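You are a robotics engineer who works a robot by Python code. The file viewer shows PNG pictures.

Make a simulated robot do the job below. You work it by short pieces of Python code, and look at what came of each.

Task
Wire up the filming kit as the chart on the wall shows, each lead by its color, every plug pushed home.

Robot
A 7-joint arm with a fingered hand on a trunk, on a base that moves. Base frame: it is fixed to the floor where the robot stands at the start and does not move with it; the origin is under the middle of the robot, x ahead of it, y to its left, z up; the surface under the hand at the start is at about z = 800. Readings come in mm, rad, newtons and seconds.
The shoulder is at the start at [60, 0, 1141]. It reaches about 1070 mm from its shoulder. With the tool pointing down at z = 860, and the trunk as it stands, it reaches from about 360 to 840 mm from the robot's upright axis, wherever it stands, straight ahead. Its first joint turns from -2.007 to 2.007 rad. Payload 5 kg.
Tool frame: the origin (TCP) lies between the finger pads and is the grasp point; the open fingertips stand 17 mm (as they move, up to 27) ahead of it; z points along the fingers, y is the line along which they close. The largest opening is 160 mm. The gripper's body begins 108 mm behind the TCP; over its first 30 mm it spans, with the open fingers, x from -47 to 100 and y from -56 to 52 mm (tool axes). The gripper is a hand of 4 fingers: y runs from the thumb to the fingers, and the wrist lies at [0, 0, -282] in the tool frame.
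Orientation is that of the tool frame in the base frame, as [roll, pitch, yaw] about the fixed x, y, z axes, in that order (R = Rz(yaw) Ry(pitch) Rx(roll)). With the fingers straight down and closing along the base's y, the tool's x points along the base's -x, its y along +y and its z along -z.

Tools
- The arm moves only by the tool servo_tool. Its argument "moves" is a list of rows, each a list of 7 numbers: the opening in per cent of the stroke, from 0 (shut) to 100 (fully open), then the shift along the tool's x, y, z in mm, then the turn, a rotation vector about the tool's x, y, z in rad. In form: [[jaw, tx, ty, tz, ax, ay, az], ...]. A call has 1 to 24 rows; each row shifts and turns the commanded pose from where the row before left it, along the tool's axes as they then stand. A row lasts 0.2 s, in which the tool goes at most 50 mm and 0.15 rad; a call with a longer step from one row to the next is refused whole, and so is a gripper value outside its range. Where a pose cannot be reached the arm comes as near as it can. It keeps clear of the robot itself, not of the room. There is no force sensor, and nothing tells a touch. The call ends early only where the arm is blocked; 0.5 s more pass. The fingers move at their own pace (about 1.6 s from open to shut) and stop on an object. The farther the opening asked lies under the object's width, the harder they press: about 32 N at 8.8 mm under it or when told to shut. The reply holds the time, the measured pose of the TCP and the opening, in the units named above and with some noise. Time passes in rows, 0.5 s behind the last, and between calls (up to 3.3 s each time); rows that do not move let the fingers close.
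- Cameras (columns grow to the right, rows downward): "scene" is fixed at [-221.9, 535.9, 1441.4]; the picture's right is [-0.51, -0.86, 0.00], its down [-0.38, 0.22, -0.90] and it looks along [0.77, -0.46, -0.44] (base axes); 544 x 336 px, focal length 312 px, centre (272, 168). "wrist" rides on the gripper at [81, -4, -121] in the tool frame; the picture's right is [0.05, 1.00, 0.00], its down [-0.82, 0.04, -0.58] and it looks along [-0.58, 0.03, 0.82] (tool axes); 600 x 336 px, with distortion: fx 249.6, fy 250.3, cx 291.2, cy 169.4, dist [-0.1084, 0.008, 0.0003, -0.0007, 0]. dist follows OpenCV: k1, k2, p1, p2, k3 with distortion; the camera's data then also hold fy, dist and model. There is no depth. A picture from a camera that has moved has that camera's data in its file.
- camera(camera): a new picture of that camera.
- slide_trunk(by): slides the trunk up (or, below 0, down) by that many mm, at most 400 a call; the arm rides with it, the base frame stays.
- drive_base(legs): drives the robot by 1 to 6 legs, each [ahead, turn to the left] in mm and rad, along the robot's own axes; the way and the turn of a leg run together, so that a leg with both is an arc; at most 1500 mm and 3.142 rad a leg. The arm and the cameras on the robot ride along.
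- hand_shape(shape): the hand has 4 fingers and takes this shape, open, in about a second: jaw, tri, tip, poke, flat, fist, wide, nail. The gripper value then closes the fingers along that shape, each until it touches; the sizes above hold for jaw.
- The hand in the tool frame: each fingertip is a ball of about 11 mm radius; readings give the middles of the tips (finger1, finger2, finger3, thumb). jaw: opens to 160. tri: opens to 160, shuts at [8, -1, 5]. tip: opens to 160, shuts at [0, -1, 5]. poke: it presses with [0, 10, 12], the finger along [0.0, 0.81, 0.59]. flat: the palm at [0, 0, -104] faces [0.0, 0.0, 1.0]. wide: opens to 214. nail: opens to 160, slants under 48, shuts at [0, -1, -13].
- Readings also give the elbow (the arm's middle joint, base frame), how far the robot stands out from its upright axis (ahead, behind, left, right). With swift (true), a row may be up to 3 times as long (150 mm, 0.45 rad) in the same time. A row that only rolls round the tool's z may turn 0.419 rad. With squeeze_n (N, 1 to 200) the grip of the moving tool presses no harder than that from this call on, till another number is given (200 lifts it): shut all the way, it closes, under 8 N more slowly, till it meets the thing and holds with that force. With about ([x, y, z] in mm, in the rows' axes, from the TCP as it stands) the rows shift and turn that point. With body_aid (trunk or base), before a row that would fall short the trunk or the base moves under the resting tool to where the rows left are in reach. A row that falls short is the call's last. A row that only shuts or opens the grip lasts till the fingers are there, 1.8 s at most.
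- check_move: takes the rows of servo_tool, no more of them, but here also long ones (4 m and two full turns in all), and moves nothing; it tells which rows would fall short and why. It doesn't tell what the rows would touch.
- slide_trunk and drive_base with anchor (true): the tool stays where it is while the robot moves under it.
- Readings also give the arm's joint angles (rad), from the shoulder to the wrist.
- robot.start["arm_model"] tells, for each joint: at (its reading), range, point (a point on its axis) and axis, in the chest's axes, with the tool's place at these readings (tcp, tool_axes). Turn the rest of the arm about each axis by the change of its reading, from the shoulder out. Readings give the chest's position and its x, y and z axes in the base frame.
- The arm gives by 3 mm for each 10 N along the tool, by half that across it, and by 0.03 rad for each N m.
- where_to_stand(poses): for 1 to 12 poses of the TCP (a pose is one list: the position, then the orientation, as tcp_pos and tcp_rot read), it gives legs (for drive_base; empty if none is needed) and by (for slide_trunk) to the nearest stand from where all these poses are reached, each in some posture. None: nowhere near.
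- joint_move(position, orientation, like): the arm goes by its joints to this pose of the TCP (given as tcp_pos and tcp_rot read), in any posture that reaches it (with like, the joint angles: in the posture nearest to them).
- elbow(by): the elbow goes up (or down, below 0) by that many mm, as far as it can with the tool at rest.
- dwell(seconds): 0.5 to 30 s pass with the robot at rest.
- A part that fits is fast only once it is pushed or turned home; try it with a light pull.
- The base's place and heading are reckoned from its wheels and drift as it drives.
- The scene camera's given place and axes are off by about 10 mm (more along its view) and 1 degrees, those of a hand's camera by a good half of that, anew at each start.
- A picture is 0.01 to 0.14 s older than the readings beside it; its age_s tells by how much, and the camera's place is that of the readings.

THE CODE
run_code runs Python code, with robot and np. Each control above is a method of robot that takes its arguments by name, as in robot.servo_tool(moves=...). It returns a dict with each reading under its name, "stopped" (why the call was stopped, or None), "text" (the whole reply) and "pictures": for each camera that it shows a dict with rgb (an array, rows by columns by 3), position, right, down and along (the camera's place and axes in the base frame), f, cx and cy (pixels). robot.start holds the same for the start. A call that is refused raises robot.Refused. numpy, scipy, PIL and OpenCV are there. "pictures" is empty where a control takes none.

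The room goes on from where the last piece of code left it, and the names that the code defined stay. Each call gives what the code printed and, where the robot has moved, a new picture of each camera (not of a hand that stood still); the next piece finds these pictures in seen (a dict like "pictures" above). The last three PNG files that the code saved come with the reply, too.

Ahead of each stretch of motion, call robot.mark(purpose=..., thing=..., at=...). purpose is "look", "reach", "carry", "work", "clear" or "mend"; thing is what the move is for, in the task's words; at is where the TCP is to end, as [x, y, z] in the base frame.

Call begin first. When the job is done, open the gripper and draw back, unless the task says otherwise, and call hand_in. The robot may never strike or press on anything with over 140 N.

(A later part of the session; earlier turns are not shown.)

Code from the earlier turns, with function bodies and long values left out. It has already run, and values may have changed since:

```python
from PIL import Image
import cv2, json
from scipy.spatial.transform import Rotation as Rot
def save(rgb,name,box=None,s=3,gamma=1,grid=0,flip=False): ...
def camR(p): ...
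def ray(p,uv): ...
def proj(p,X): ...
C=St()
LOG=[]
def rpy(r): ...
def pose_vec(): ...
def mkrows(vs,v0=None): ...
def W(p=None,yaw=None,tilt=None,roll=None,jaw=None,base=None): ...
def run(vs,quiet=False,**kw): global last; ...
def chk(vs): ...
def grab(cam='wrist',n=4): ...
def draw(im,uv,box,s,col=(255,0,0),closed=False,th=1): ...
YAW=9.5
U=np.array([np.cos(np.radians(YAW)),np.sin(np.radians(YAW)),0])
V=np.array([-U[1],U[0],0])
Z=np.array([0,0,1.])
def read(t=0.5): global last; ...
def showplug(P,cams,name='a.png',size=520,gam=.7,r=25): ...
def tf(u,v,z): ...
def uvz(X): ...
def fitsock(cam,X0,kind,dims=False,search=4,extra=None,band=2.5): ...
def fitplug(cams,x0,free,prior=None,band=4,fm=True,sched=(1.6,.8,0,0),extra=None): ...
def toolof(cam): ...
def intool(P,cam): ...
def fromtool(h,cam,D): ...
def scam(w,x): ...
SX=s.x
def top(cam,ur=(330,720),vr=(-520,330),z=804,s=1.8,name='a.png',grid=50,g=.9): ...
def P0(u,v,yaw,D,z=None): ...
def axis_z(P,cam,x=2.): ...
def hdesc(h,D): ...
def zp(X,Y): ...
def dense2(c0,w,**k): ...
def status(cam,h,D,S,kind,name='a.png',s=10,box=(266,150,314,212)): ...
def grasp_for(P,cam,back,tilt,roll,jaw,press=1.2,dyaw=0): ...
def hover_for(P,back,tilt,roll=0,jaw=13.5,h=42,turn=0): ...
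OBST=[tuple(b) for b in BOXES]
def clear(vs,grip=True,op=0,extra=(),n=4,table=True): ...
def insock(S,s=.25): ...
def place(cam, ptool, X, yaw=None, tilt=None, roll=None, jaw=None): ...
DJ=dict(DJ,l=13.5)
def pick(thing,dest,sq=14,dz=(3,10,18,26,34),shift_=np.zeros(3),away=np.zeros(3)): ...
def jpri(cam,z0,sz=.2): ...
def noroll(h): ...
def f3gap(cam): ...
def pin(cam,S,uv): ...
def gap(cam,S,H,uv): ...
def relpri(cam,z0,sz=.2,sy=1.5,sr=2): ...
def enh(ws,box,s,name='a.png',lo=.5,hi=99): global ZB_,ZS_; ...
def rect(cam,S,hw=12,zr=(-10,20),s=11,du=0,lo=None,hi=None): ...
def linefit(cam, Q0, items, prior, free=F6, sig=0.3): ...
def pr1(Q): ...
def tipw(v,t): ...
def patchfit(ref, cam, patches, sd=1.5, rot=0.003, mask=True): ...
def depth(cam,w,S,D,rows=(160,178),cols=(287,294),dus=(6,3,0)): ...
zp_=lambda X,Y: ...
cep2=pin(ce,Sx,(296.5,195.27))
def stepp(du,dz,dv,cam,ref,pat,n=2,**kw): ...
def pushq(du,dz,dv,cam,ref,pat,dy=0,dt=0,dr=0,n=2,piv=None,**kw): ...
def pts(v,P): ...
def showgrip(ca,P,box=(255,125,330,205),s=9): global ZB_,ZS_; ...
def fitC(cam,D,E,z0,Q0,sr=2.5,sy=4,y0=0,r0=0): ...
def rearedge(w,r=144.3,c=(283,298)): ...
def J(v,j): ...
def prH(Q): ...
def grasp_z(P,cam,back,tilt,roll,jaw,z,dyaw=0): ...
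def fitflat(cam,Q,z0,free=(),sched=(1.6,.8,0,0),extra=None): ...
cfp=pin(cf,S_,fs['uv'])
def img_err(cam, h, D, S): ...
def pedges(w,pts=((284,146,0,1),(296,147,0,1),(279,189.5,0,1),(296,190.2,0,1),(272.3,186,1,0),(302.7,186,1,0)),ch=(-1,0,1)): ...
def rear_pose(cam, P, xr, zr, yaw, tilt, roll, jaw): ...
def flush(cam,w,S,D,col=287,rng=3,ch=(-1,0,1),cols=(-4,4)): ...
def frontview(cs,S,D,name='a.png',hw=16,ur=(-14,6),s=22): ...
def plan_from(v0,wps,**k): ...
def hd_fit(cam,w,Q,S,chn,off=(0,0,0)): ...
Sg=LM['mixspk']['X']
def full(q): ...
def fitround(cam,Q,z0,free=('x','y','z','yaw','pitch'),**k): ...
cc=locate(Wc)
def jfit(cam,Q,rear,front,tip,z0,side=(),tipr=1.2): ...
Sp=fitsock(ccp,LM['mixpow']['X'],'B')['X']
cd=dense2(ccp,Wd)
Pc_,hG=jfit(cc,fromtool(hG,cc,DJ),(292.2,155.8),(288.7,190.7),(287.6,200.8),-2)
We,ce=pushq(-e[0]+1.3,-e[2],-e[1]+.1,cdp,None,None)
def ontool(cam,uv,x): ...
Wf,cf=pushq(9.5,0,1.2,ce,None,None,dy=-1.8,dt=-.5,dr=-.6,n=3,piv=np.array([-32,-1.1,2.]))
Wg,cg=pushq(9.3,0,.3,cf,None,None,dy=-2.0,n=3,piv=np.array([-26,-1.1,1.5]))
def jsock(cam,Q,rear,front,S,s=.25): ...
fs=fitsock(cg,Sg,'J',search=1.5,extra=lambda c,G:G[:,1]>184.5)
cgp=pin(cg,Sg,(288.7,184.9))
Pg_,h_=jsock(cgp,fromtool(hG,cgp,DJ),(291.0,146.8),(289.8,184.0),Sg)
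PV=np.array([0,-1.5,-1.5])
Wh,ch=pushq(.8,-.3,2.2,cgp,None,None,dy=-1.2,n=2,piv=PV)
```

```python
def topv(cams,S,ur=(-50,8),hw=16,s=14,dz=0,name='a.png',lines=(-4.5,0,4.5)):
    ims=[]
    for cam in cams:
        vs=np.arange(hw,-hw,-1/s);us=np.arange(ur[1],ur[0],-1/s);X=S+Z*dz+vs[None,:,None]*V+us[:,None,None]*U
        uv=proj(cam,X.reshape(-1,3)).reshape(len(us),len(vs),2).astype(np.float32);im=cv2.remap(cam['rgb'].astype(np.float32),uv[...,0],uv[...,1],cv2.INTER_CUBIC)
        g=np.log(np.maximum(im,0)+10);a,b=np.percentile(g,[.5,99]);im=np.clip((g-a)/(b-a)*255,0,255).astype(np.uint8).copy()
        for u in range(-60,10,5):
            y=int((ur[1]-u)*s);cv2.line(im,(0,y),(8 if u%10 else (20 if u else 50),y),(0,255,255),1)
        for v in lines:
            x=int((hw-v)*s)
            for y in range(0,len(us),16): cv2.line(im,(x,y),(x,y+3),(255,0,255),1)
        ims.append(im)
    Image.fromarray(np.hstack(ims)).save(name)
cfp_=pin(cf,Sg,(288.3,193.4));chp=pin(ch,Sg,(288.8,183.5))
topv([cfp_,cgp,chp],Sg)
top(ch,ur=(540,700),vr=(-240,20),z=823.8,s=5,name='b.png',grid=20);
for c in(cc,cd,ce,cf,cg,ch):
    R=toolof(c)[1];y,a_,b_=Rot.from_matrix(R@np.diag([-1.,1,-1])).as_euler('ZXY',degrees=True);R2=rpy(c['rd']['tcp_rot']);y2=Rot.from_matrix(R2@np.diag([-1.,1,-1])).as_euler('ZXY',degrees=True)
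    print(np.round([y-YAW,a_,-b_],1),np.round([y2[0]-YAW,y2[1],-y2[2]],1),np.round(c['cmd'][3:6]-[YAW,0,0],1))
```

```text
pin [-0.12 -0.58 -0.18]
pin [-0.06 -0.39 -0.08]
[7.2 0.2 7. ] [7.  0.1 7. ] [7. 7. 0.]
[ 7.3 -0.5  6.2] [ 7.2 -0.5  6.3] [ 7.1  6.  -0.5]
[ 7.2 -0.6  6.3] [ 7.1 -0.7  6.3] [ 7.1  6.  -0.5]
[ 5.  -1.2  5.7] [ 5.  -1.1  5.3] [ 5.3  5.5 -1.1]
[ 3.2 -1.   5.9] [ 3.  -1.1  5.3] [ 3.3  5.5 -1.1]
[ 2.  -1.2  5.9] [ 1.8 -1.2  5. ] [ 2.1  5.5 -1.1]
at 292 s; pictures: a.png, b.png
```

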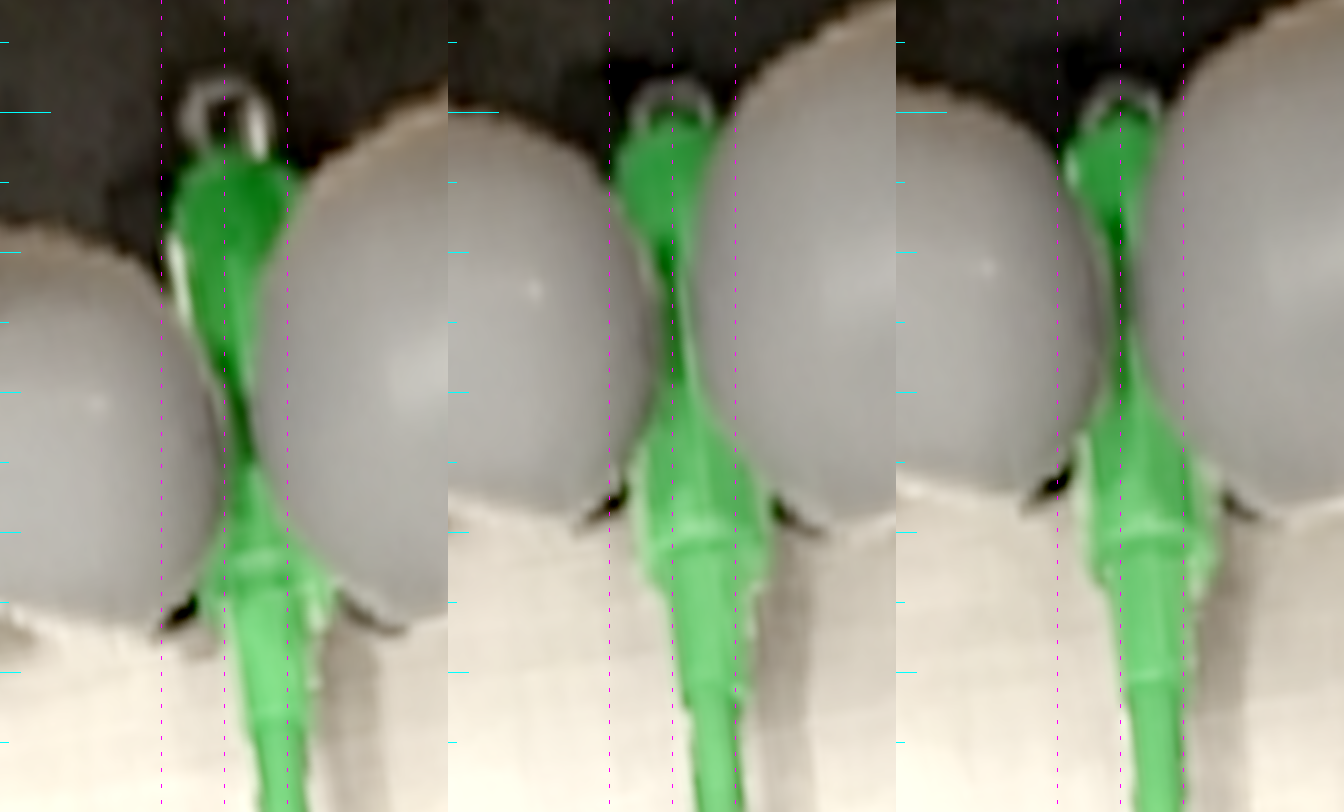

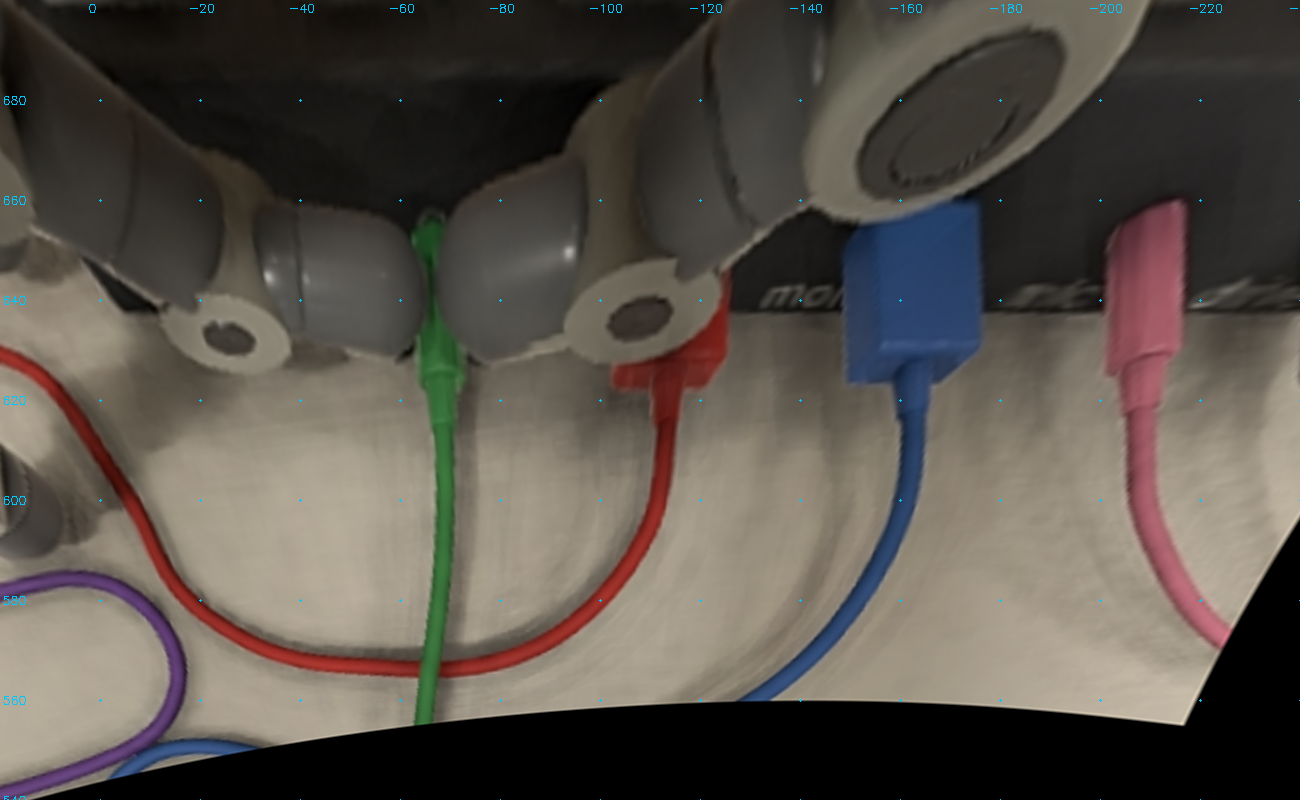

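```python
print(uvz(C.p),pose_vec()[3:])
p=C.p-U*5-V*1.6+Z*.9
r=run([W(p),W(p,jaw=6.5),W(p,jaw=6.5)],quiet=True);print(r['gripper_width'],r['fingertips'])
vb_=W(tf(614.8,-66.0,820.4),YAW+1.5,6,-.5,6.5)
r=run([W(tf(622,-65.4,823),base=vb_),vb_])
Wi=grab('wrist',8);ci=dense2(chp,Wi);print(ci['q'],ci['dev'])
f_=fitsock(ci,Sp,'B',search=2);print('pow',f_['x'],f_['r2']);ci=pin(ci,Sp,f_['uv']);print(uvz(toolof(ci)[0]))
enh([Wi],(266,140,314,215),12,name='b.png');topv([ci],Sg)
```

```text
[641.64 -62.63 822.03] [11.59  5.53 -1.08  0.  ]
10.5 [[30.2, 122.8, -13.4], [-0.1, 15.8, -10.7], [-29.7, 123.7, -13.6], [0.4, -17.7, -13.6]]
t 294.6 tcp [618.9, 36.7, 821.8] err [1.64 0.32 1.4 ] roterr(mrad) [-1.  1. -1.] w 10.5 stop None
1.0411096811294556 [ 6.5   2.03 -0.13]
pow [-0.43 -0.92] 0.8454851816079973
pin [0.32 0.57 0.66]
[615.89 -66.73 821.34]
at 295 s; pictures: scene, wrist, b.png, a.png
```

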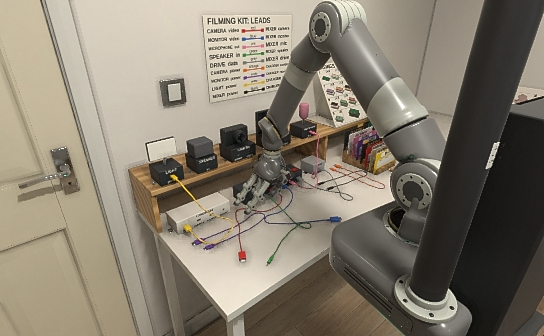

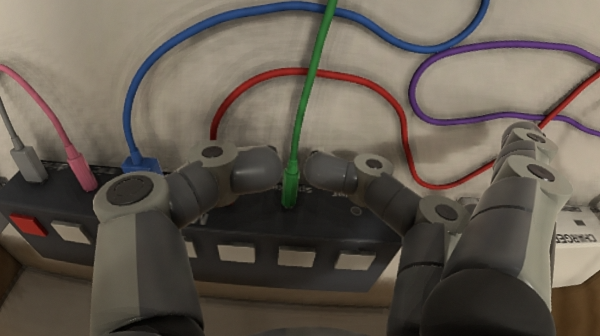

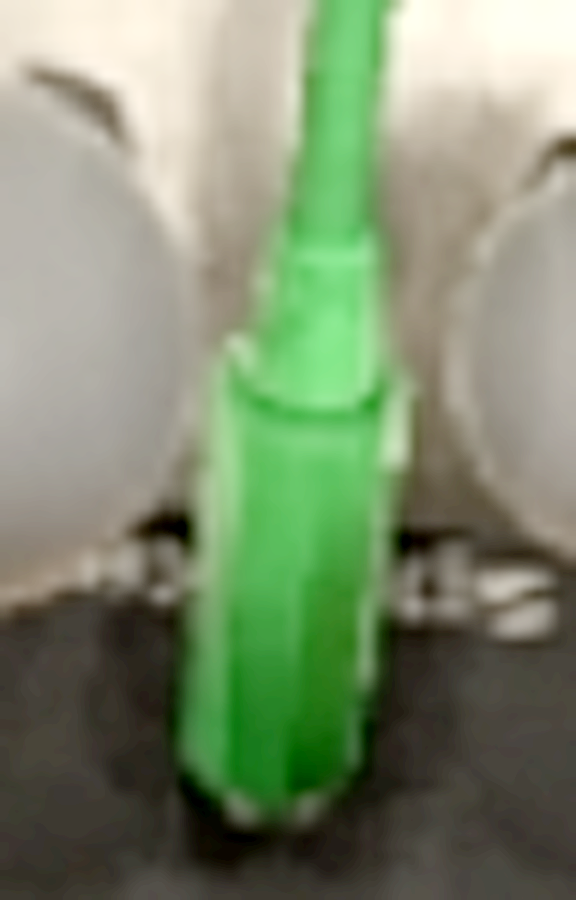

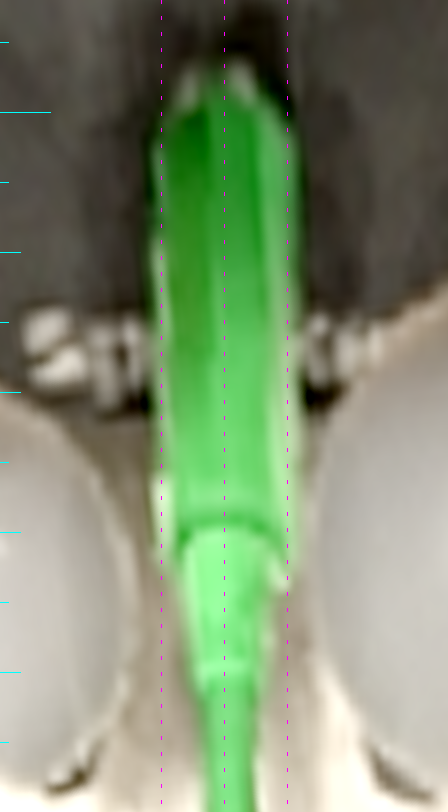

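```python
Pi_,h_=jsock(ci,Pg_,(291.4,174.3),(288.1,206.3),Sg);print('rear in tool',h_[0]-h_[1][:,0]*28.2)
```

```text
front [-36.63  -0.69   2.02] tip [-50.09  -0.88   3.03] rel yaw -0.8 pitch -4.3 roll -0.1
front-S [-3.53  0.03 -0.15] yaw 0.6 pitch 2.5 rear [624.34 -66.8  822.44] axis_z -0.9 [-0.   0.  -0.   0.3  0.3  0. ] {'x': 0.51, 'y': 0.18, 'z': 0.25, 'yaw': 0.46, 'pitch': 0.95}
rear in tool [-8.51 -0.29 -0.09]
at 295 s; pictures: none, as the robot has not moved
```

```python
v0=W(C.p+V*1.1-Z*.6,jaw=0)
r=run([v0,v0],quiet=True,squeeze_n=14);print(r['gripper_width'],r['fingertips'])
Wj=grab('wrist',6);cj=dense2(ci,Wj)
Wk,ck=pushq(12,1.4,1.3,cj,None,None,n=3,piv=PV)
f_=fitsock(ck,Sp,'B',search=2);print('pow',f_['x'],f_['r2']);print(uvz(toolof(ck)[0]))
flush(ck,Wk,Sg,dict(DJ,H=9.4),ch=(-.5,1,-.5),cols=(0,))
enh([Wj,Wk],(266,140,314,215),12,name='b.png');topv([cj,ck],Sg)
```

```text
0.0 [[30.2, 121.9, -11.6], [-0.1, 9.6, -10.8], [-29.6, 123.0, -11.9], [0.2, -13.1, -14.0]]
q 0.85 dev [-6.03  0.02 -1.07] drot [ 1.15  1.52 -2.76] w 0.0 [[30.2, 98.4, 2.6], [-0.1, 9.6, -10.8], [-29.3, 103.4, 1.4], [0.1, -12.9, -13.6]]
pivot moved [5.97 1.32 0.33] f3 (array([648.4,  39.5, 821.4]), np.float64(-3.5)) off [-5.37 -0.94 -0.75] rep [-5.6 -0.4 -0.1]
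pow [0.44 0.05] 0.33012989504941614
[621.43 -64.54 820.45]
body to face [-0.08]
at 297 s; pictures: scene, wrist, b.png, a.png
```

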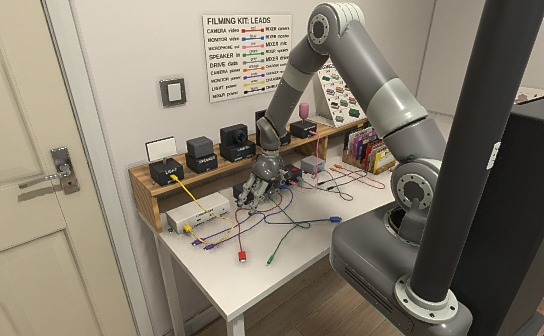

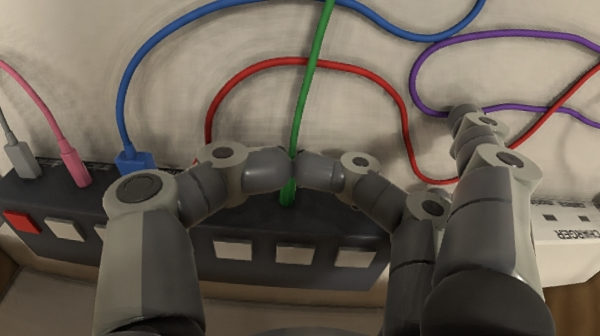

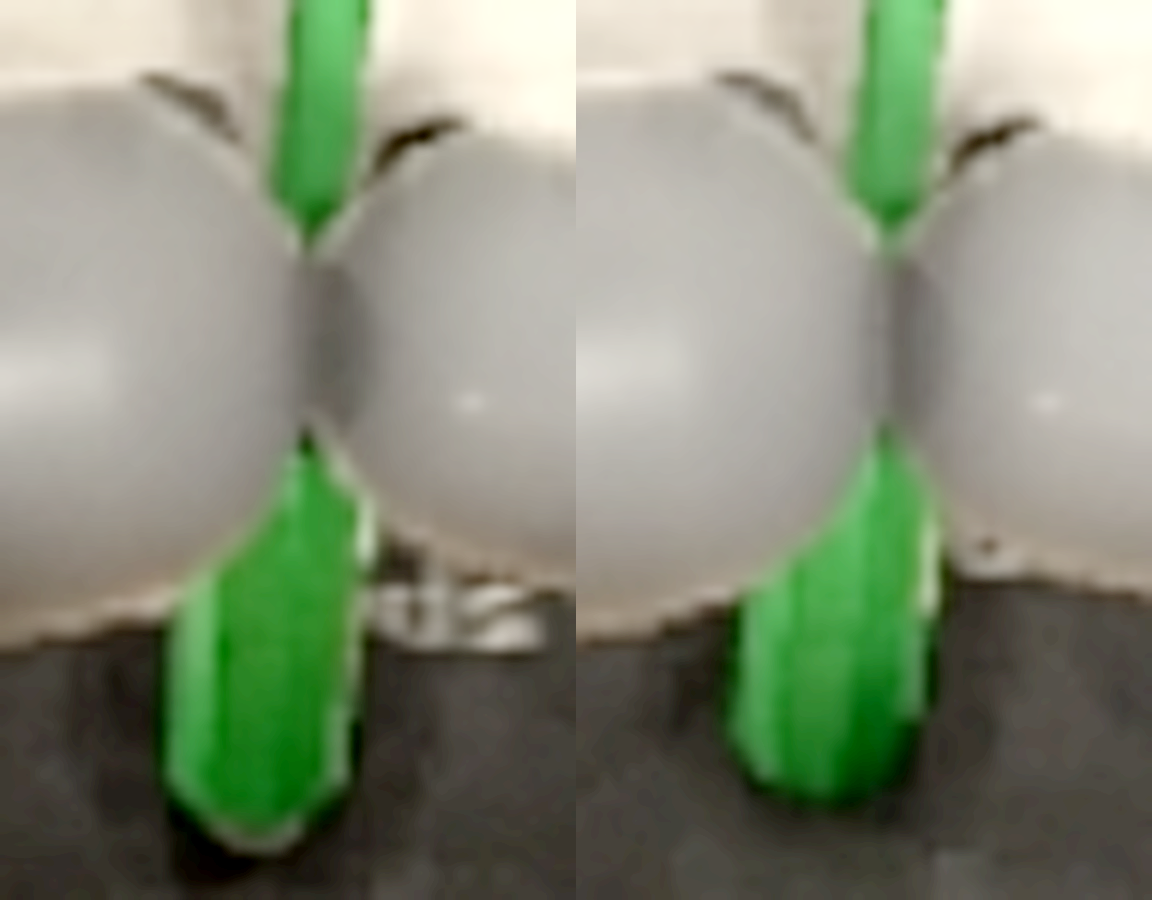

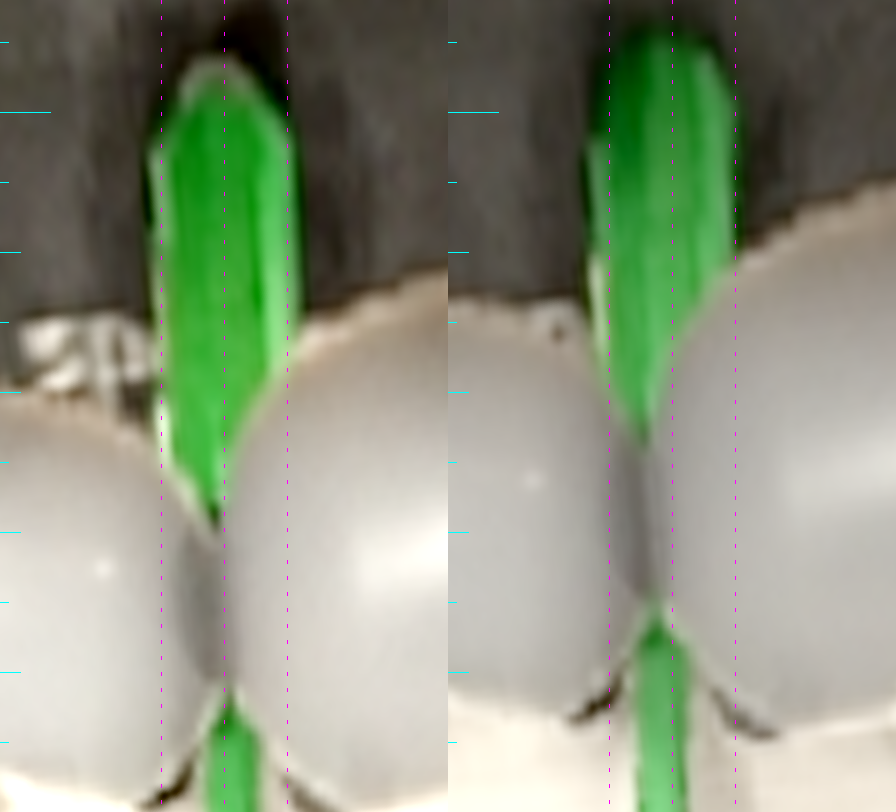

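```python
Wl,cl=pushq(2,0,0,ck,None,None,n=1,piv=PV)
flush(cl,Wl,Sg,dict(DJ,H=9.4),ch=(-.5,1,-.5),cols=(0,))
Wn,cn=pushq(-10,0,-1.2,cl,None,None,n=2,piv=PV)
flush(cn,Wn,Sg,dict(DJ,H=9.4),ch=(-.5,1,-.5),cols=(0,))
topv([ck,cl,cn],Sg)
top(scam(grab('scene',8),SX),ur=(280,720),vr=(-600,330),s=1.6,name='t.png');
```

```text
q 0.31 dev [-1.95  0.06 -0.07] drot [ 0.81  2.   -0.65] w 0.0 [[30.7, 98.6, 4.0], [-0.1, 9.6, -10.8], [-30.2, 98.2, 3.1], [0.1, -12.9, -13.6]]
pivot moved [ 0.05  0.06 -0.07] f3 (array([649.7,  34.4, 819.8]), np.float64(-4.8)) off [-7.32 -0.88 -0.82] rep [-7.5 -0.3 -0.2]
body to face [-0.18]
q 0.52 dev [8.3  1.27 0.34] drot [-1.43 -5.64  4.89] w 0.0 [[30.7, 98.6, 4.0], [-0.1, 9.6, -10.8], [-29.6, 97.1, 4.9], [0.1, -12.9, -13.6]]
pivot moved [-1.7   0.07  0.34] f3 (array([647.1,  33.4, 818.4]), np.float64(-2.2)) off [ 0.98  0.39 -0.48] rep [2.8 1.1 1.1]
body to face [-0.34]
at 298 s; pictures: scene, wrist, a.png, t.png
```

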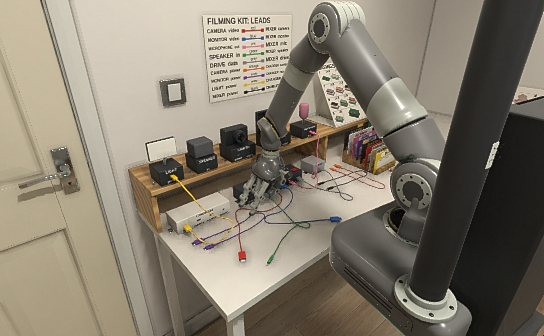

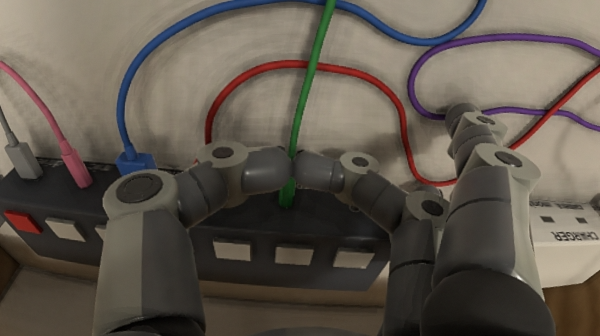

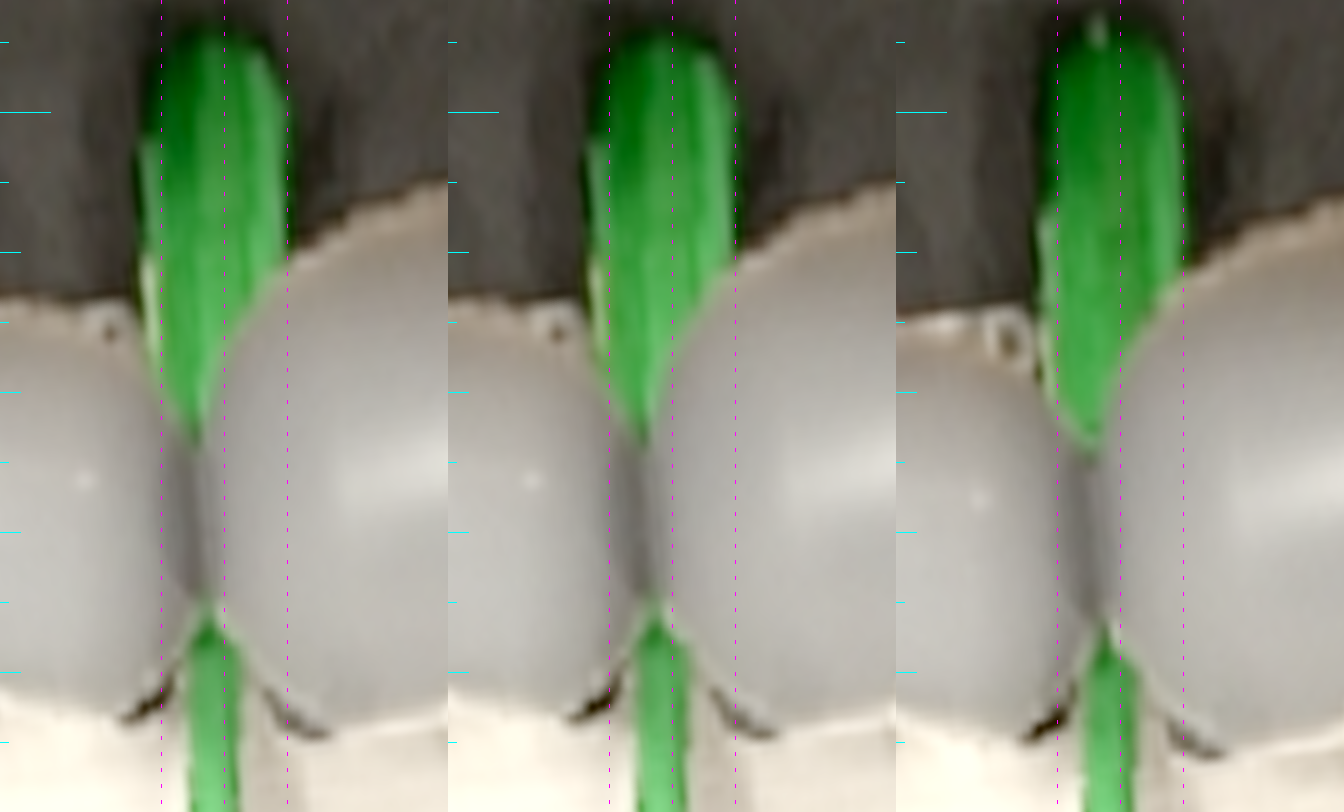

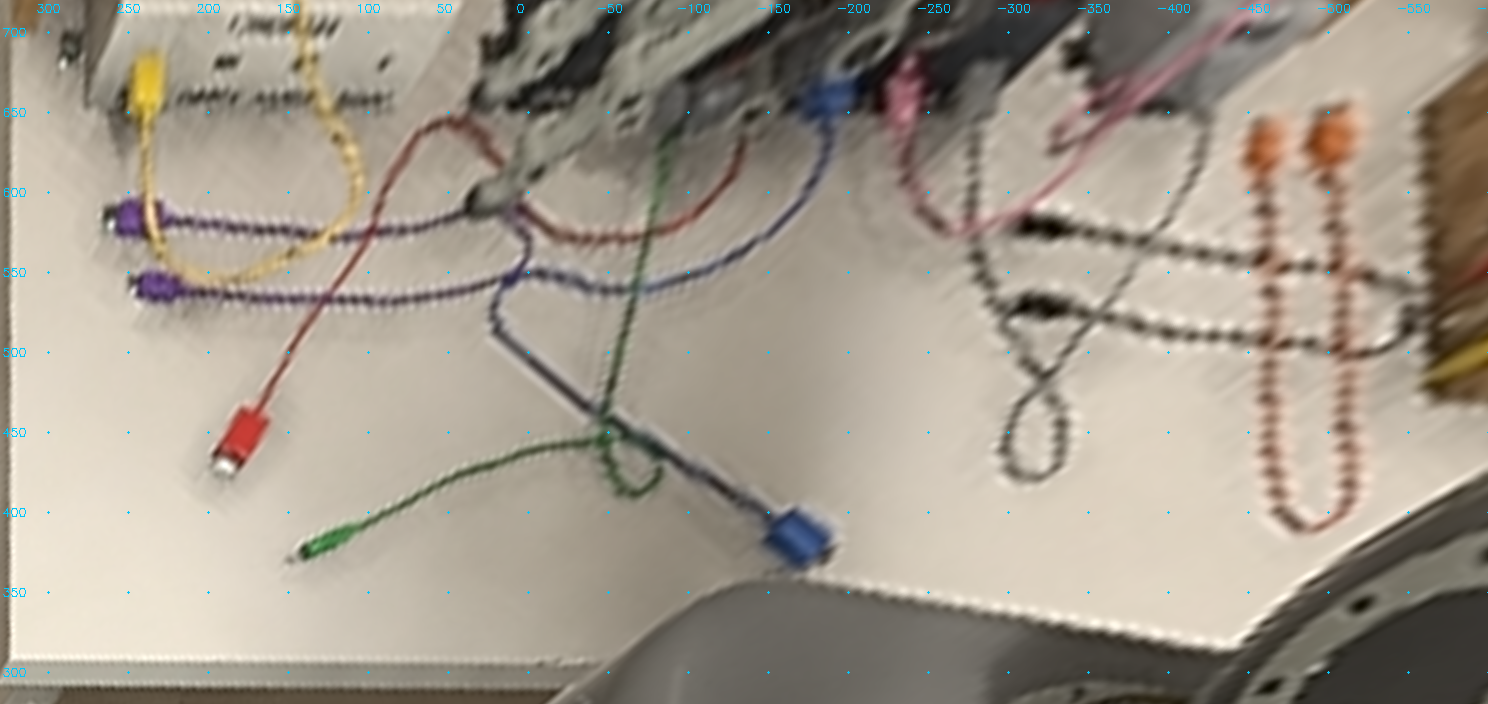

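```python
OBST.append((618,656,-71.2,-61.8,819,828.5))
sc_=scam(grab('scene',8),SX)
cands=[k for k,v in globals().items() if isinstance(v,dict) and 'position' in v and 'rgb' in v and 'rd' in v and 'right' in v and v['rgb'].shape[1]==600 and 'all' not in v]
print([(k,globals()[k]['rd']['clock'],np.round(uvz(globals()[k]['cmd'][:3])).tolist()) for k in cands if globals()[k]['rd']['clock']>160 and uvz(globals()[k]['cmd'][:3])[1]<-150])
Image.fromarray(save(sc_['rgb'],None,(260,100,400,220),9,.9)).save('a.png')
```

```text
[('c0', 173.4, [637.0, -387.0, 827.0]), ('co', 248.6, [627.0, -161.0, 824.0]), ('cp', 249.0, [628.0, -161.0, 825.0]), ('ca2', 163.9, [610.0, -379.0, 803.0]), ('cq2', 178.2, [648.0, -390.0, 827.0]), ('cep', 167.0, [609.0, -390.0, 833.0]), ('cf_', 168.8, [631.0, -391.0, 827.0]), ('ck2', 173.4, [637.0, -387.0, 827.0]), ('cl0', 174.6, [637.0, -389.0, 827.0]), ('ref', 172.1, [640.0, -390.0, 827.0]), ('c0_', 171.1, [636.0, -390.0, 825.0]), ('cjj', 172.1, [640.0, -390.0, 827.0]), ('cm2', 175.5, [642.0, -389.0, 827.0]), ('cn2', 176.1, [646.0, -389.0, 827.0]), ('co2', 176.8, [647.0, -390.0, 827.0]), ('cp2', 177.7, [651.0, -390.0, 826.0]), ('cep2', 185.7, [605.0, -395.0, 835.0]), ('cfp', 237.1, [597.0, -168.0, 836.0])]
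at 298 s; pictures: a.png
```

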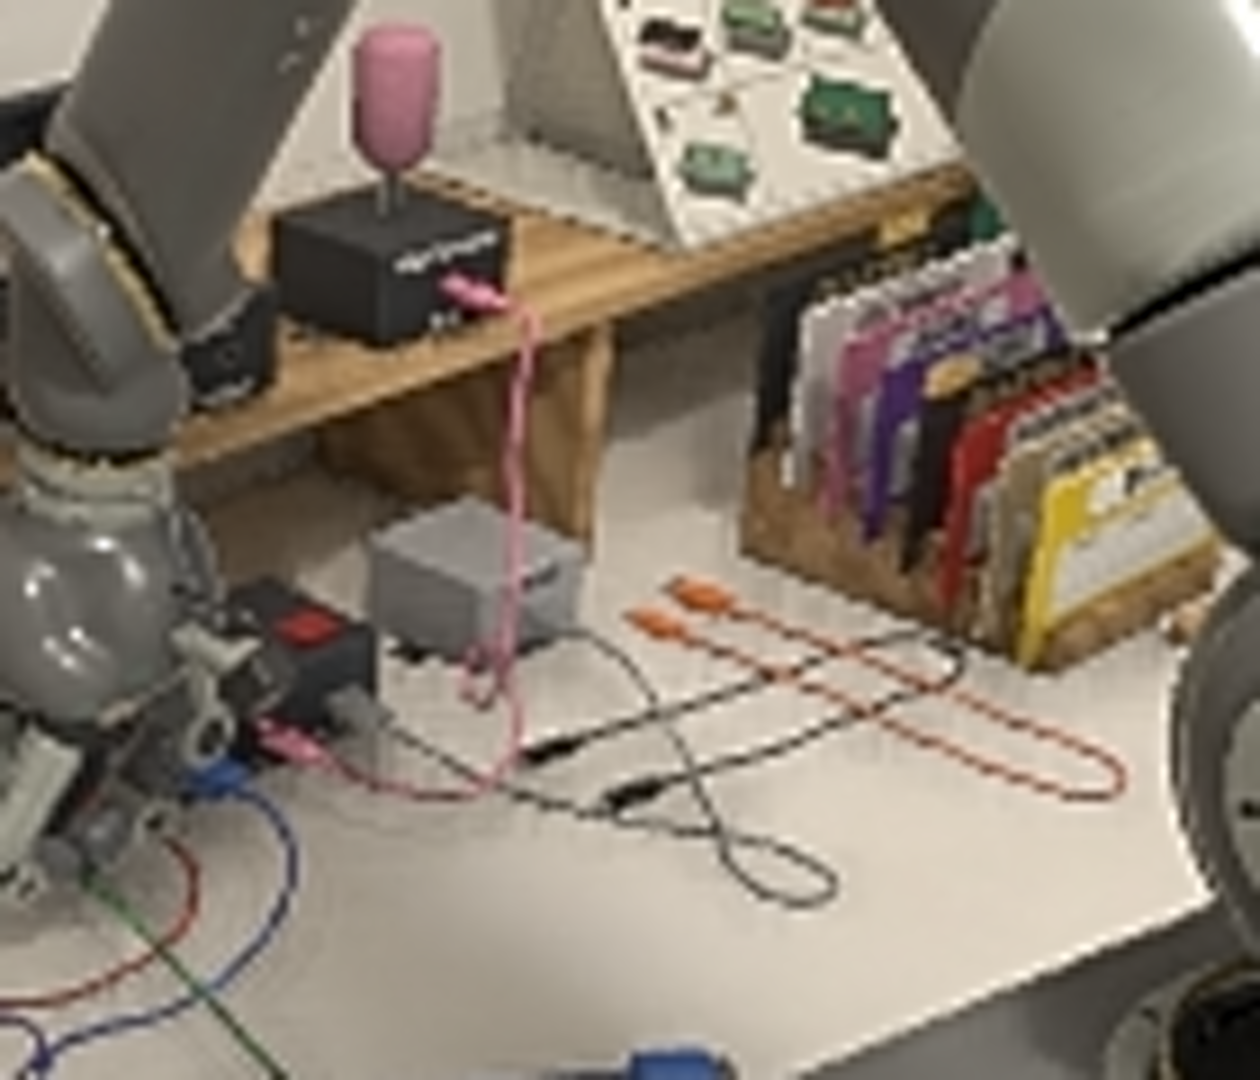

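```python
im=save(cfp['rgb'],None,(0,0,300,336),3.2,.7)
PK=[(340,770),(400,792),(460,797),(500,775),(518,730),(505,675),(475,660),(468,700),(492,700),(508,660),(515,560),(514,450),(525,360),(530,315)]
for i,(X,Y) in enumerate(PK):
    uv=np.array([X/9+259.5,Y/9+99.5]);d=ray(sc_,uv)
    zs=np.arange(800,1000,10.);Xs=np.array([sc_['position']+d*(z-sc_['position'][2])/d[2] for z in zs])
    if i in(1,2,3,4,5,7,9,10,11):
        c=(Xs-cfp['position'])@camR(cfp);ok=(c[:,2]>10)&(np.hypot(c[:,0],c[:,1])<1.8*c[:,2])
        if ok.sum()>1:
            q=proj(cfp,Xs[ok]);draw(im,q,(0,0,300,336),3.2,(0,255,255))
            for z,p_ in zip(zs[ok],q):
                if z%20==0: cv2.putText(im,'%d:%d'%(i,z-800),(int(p_[0]*3.2),int(p_[1]*3.2)),0,.4,(255,255,0),1)
Image.fromarray(im).save('a.png')
Image.fromarray(save(cep2['rgb'],None,(0,0,600,336),2,.7)).save('b.png')
```

```text
at 298 s; pictures: a.png, b.png
```

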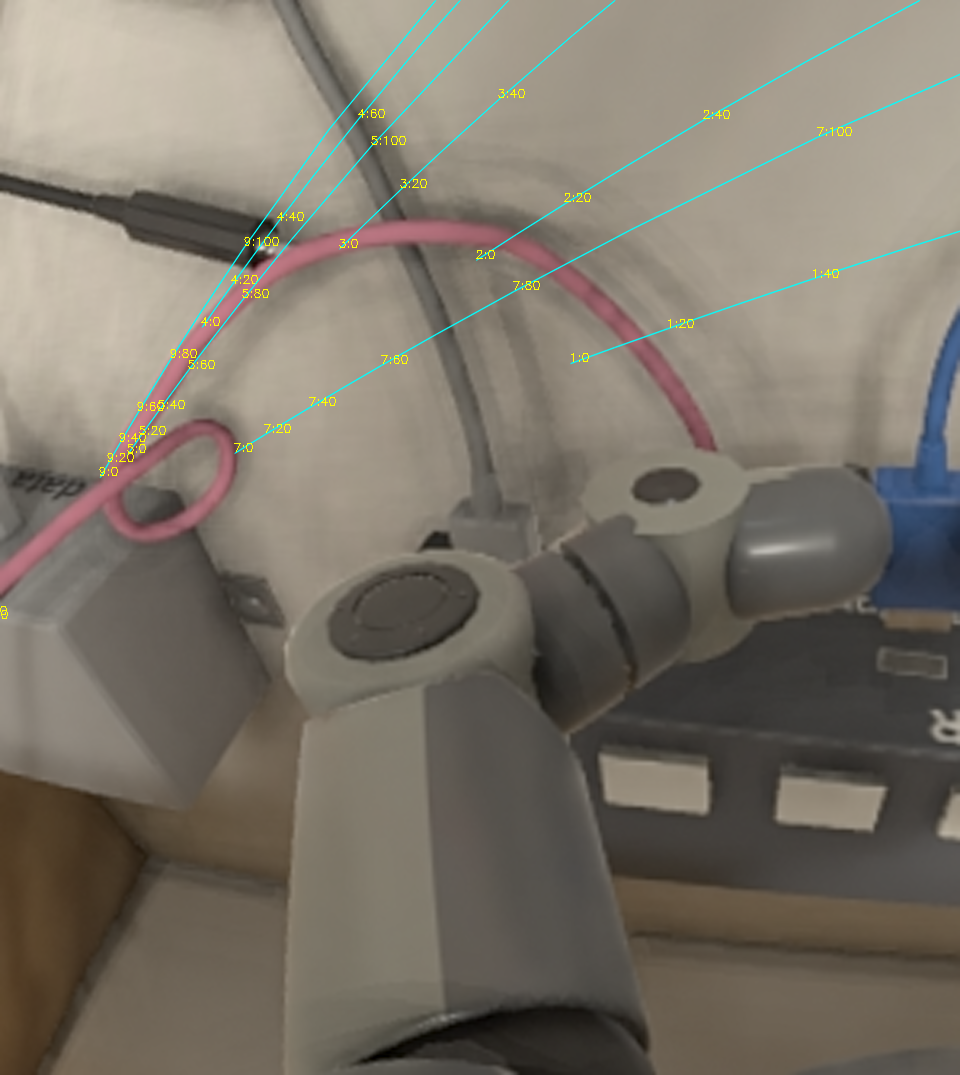

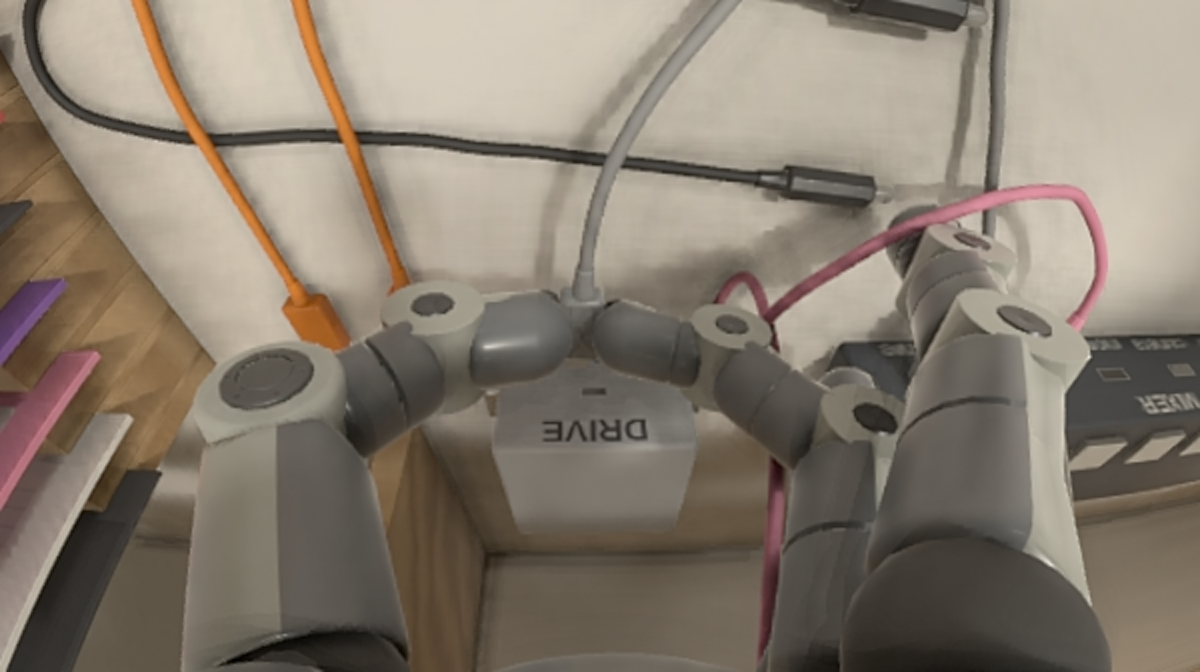

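```python
print(last['joint angles'],last["joints allow a turn about the tool's z of"])
for v,r in LOG[60:]:
    if abs(v[5])<9 and r['clock'] in(96.1,120.9,128.7,137.0,139.4,147.8,162.6,185.7,215.6,220.8,223.1,237.1,256.2,267.0,280.9,288.1): print(r['clock'],np.round(uvz(v[:3])),v[3:5].round(),r['joint angles'])
DB=dict(L=30,W=10.5,H=10.5,l=10,w=5.5,h=5.5,round=1.,rr=3.5)
Q=P0(581,-304,82,DB);Pk1=fitplug([cep2],Q,['x','y','yaw','L','W','l']);print(uvz(Pk1['pos']),Pk1['yaw']-YAW,[round(Pk1[k],1) for k in 'LWl'],Pk1['rms'])
Pk1b=fitplug([cfp],Pk1,['x','y','yaw','L','W']);print(uvz(Pk1b['pos']),Pk1b['yaw']-YAW,[round(Pk1b[k],1) for k in 'LWl'],Pk1b['rms'])
showplug(Pk1,[cep2,cfp],r=35)
```

```text
[-0.086, 0.714, -0.023, 1.838, -0.108, 0.562, -1.864] [6.109, -1.745]
96.1 [ 616. -263.  829.] [19. 10.] [0.721, 0.852, 0.56, 1.723, -0.78, 0.663, -1.929]
120.9 [597. -51. 844.] [28. 20.] [0.534, 0.674, 0.6, 2.094, -0.681, 0.264, -1.614]
128.7 [ 615. -391.  833.] [ 8. 17.] [0.937, 0.942, 0.613, 1.578, -0.719, 0.628, -2.018]
137.0 [ 465. -357.  877.] [-173.    8.] [0.3, 0.681, -0.264, 1.738, -0.143, 0.991, 0.586]
139.4 [ 455. -435.  801.] [-190.    8.] [0.419, 0.927, -0.3, 1.52, -0.033, 1.007, 0.689]
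147.8 [ 609. -214.  827.] [-343.    9.] [-0.483, 1.054, -0.998, 1.784, 0.983, 1.115, 3.014]
162.6 [ 608. -378.  842.] [-354.   24.] [-0.173, 1.192, -1.1, 1.672, 1.272, 1.375, 2.709]
185.7 [ 605. -395.  835.] [-356.   12.] [-0.258, 1.562, -1.501, 1.513, 1.215, 1.784, 2.815]
215.6 [ 545. -365.  875.] [-344.   12.] [-0.257, 1.325, -1.395, 1.677, 0.984, 1.808, 2.473]
220.8 [ 464. -203.  885.] [-154.    2.] [-0.517, 0.651, -0.93, 2.094, 0.469, 0.915, 0.012]
223.1 [ 453. -150.  842.] [-85.   1.] [-0.314, 0.553, -0.531, 2.211, 0.374, 0.586, -0.859]
237.1 [ 597. -168.  836.] [18.  6.] [0.166, 0.695, 0.009, 1.826, -0.021, 0.635, -2.318]
256.2 [437. 136. 847.] [-200.    3.] [-1.323, 0.714, -0.958, 2.258, 0.843, 0.867, 1.276]
267.0 [ 601. -116.  837.] [16.  3.] [0.005, 0.681, -0.014, 1.847, -0.187, 0.641, -2.004]
280.9 [369. 222. 844.] [84.  8.] [-0.314, 0.457, 0.431, 2.368, -0.286, 0.337, -2.218]
288.1 [604. -71. 830.] [16.  7.] [-0.002, 0.67, 0.045, 1.906, -0.12, 0.52, -1.967]
[ 581.69 -305.67  805.45] 82.8777556122003 [np.float64(27.4), np.float64(9.5), np.float64(7.6)] 0.8263199838786548
[ 581.92 -304.6   805.45] 82.50229638424538 [np.float64(27.3), np.float64(10.1), np.float64(7.6)] 0.9355785716595773
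at 298 s; pictures: a.png
```

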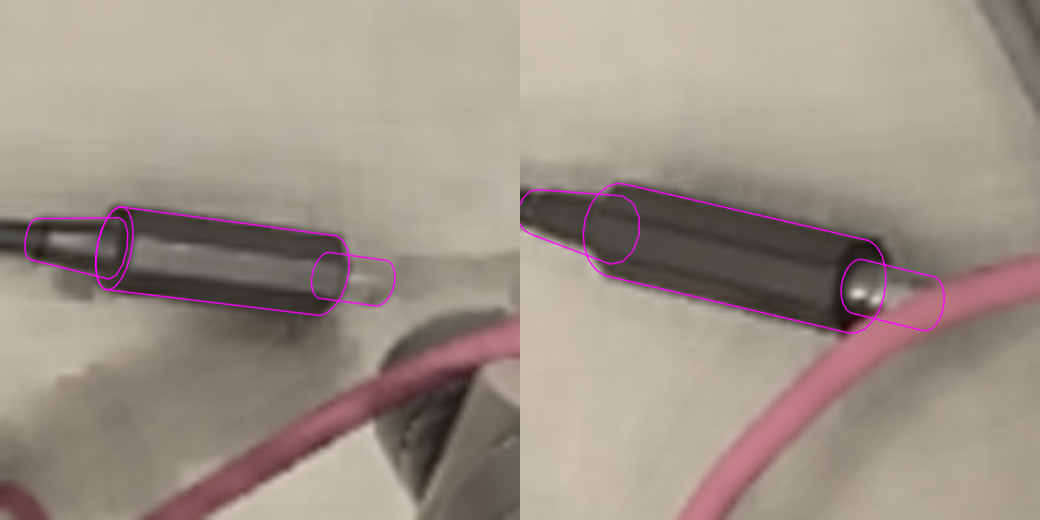

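```python
DB=dict(L=28,W=10,H=10,l=9.5,w=5.5,h=5.5,round=1.,rr=3.5)
Pk1=dict(Pk1b);Pk1.update(DB)
hv=hover_for(Pk1,5.5,7,1,10,42);print(hv,uvz(hv[:3]))
v1=W(C.p+U*1,jaw=7)
path=plan_from(v1,[W(C.p-U*24+Z*28,YAW+3,7,1,10),W(tf(540,-200,872),50,7,1,10),hv],rnd=35,astep=.14)
wg=grasp_for(Pk1,cn,5.5,7,1,10)
print(len(path));clear([v1]+path,grip=False,op=5);r=chk([v1]+path+[wg]);print({k:v for k,v in r.items() if k not in('pictures','text')})
print(robot.start['arm_model'])
```

```text
[ 623.26 -226.68  844.2    92.      7.      1.     10.  ] [ 577.3  -326.44  844.2 ]
12
clearance: [(-0.5, 'thk1', 'box15', 'row', 0.0), (4.2, 'th', 'box15', 'row', 0.0), (4.7, 'th', 'box16', 'row', 0.0), (5.4, 'f2', 'box16', 'row', 0.0)]
would fall short: row 12, 13 (row 12: joint 7 at its end (1 is at the shoulder); short by 27.0 mm and 0.157 rad; another posture of the arm reaches the last pose; with body_aid the robot looks for a place from which the rows are in reach)
fingertips at the last pose, as now bent (base frame): [[526.0, -260.0, 797.0], [614.0, -228.0, 814.0], [525.0, -200.0, 804.0], [636.0, -228.0, 815.0]]
{'stopped': None, 'would fall short': 'row 12, 13 (row 12: joint 7 at its end (1 is at the shoulder); short by 27.0 mm and 0.157 rad; another posture of the arm reaches the last pose; with body_aid the robot looks for a place from which the rows are in reach)', 'fingertips at the last pose, as now bent (base frame)': [[526.0, -260.0, 797.0], [614.0, -228.0, 814.0], [525.0, -200.0, 804.0], [636.0, -228.0, 815.0]]}
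{'at': [-0.09111, -0.11327, -0.16266, 2.04675, -0.429, 1.42873, -2.04308], 'range': [[-1.95477, 1.95477], [-0.31416, 2.70526], [-2.56563, 2.56563], [0.03491, 2.56563], [-2.86234, 2.86234], [-2.86234, 2.86234], [-3.00197, 3.00197]], 'point': [[60.0, -0.1, -99.9], [60.0, -0.1, 0.1], [46.9, -1.3, 115.4], [55.6, -6.9, 388.9], [187.0, -16.0, 381.0], [436.3, -31.9, 285.8], [436.3, -31.9, 215.8]], 'axis': [[0.0, 0.0, -1.0], [-0.091, 0.9958, 0.0], [-0.1125, -0.0103, 0.9936], [0.0704, 0.9974, 0.0183], [0.9326, -0.0593, -0.3561], [0.3944, 0.7709, -0.5002], [0.0002, -0.0001, -1.0]], 'slides': [False, False, False, False, False, False, False], 'tcp': [436.3, -31.9, 4.1], 'tool_axes': [[-1.0, 0.0005, -0.0002], [0.0005, 1.0, -0.0001], [0.0002, -0.0001, -1.0]]}
at 298 s; pictures: scene, wrist
```

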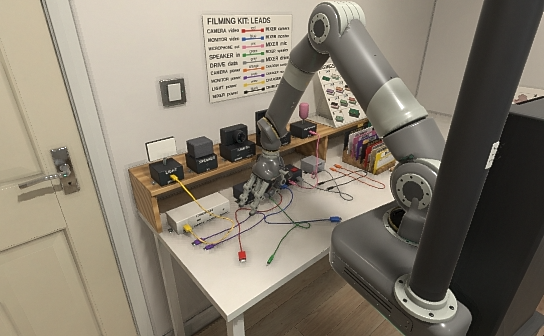

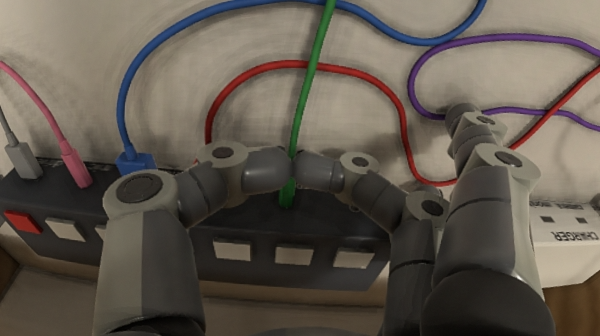

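```python
def tryp(yaw,tilt,roll,step=42,astep=.14,mid=(540,-200,872),midyaw=50):
    hv=hover_for(Pk1,5.5,tilt,roll,10,42,turn=yaw-Pk1['yaw']);wg=W(hv[:3]-Z*42.5,base=hv)
    path=plan_from(v1,[W(C.p-U*24+Z*28,YAW+3,7,1,10),W(tf(*mid),midyaw,7,1,10),hv],rnd=35,astep=astep,step=step)
    vs=[v1]+path+[W(hv[:3]-Z*20,base=hv),wg]
    r=robot.check_move(moves=mkrows(vs));print(yaw,tilt,roll,len(vs),r['text'].split('\n')[0][:170])
tryp(92,7,1,astep=.08,step=25)
tryp(92,7,1,astep=.1,step=30,midyaw=85)
for y in(86,82,78,74): tryp(y,7,1)
tryp(92,0,1);tryp(92,14,1);tryp(92,7,8);tryp(92,7,-4)
```

```text
92 7 1 23 would fall short: row 18, 19, 20, 21 (row 18: joint 7 at its end (1 is at the shoulder); short by 6.0 mm and 0.035 rad; another posture of the arm reaches the last pose; 
92 7 1 22 would fall short: row 17, 18, 19, 20 (row 17: joint 7 at its end (1 is at the shoulder); short by 26.0 mm and 0.035 rad; another posture of the arm reaches the last pose;
86 7 1 14 would fall short: row 11, 12 (row 11: joint 7 at its end (1 is at the shoulder); short by 11.0 mm and 0.087 rad; another posture of the arm reaches the last pose; with bo
82 7 1 14 would fall short: row 11, 12 (row 11: joint 7 at its end (1 is at the shoulder); short by 8.0 mm and 0.035 rad; another posture of the arm reaches the last pose; with bod
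78 7 1 13 would fall short: row 11 (row 11: joint 7 at its end (1 is at the shoulder); short by 11.0 mm and 0.052 rad; another posture of the arm reaches the last pose; with body_a
74 7 1 13 every row is in reach
92 0 1 15 would fall short: row 12, 13 (row 12: joint 7 at its end (1 is at the shoulder); short by 24.0 mm and 0.122 rad; another posture of the arm reaches the last pose; with bo
92 14 1 15 would fall short: row 11, 12, 13 (row 11: joint 7 at its end (1 is at the shoulder); short by 10.0 mm and 0.07 rad; another posture of the arm reaches the last pose; with
92 7 8 15 would fall short: row 11, 12, 13 (row 11: joint 7 at its end (1 is at the shoulder); short by 17.0 mm and 0.087 rad; another posture of the arm reaches the last pose; wit
92 7 -4 15 would fall short: row 12, 13 (row 12: joint 7 at its end (1 is at the shoulder); short by 24.0 mm and 0.122 rad; another posture of the arm reaches the last pose; with bo
at 298 s; pictures: scene, wrist
```

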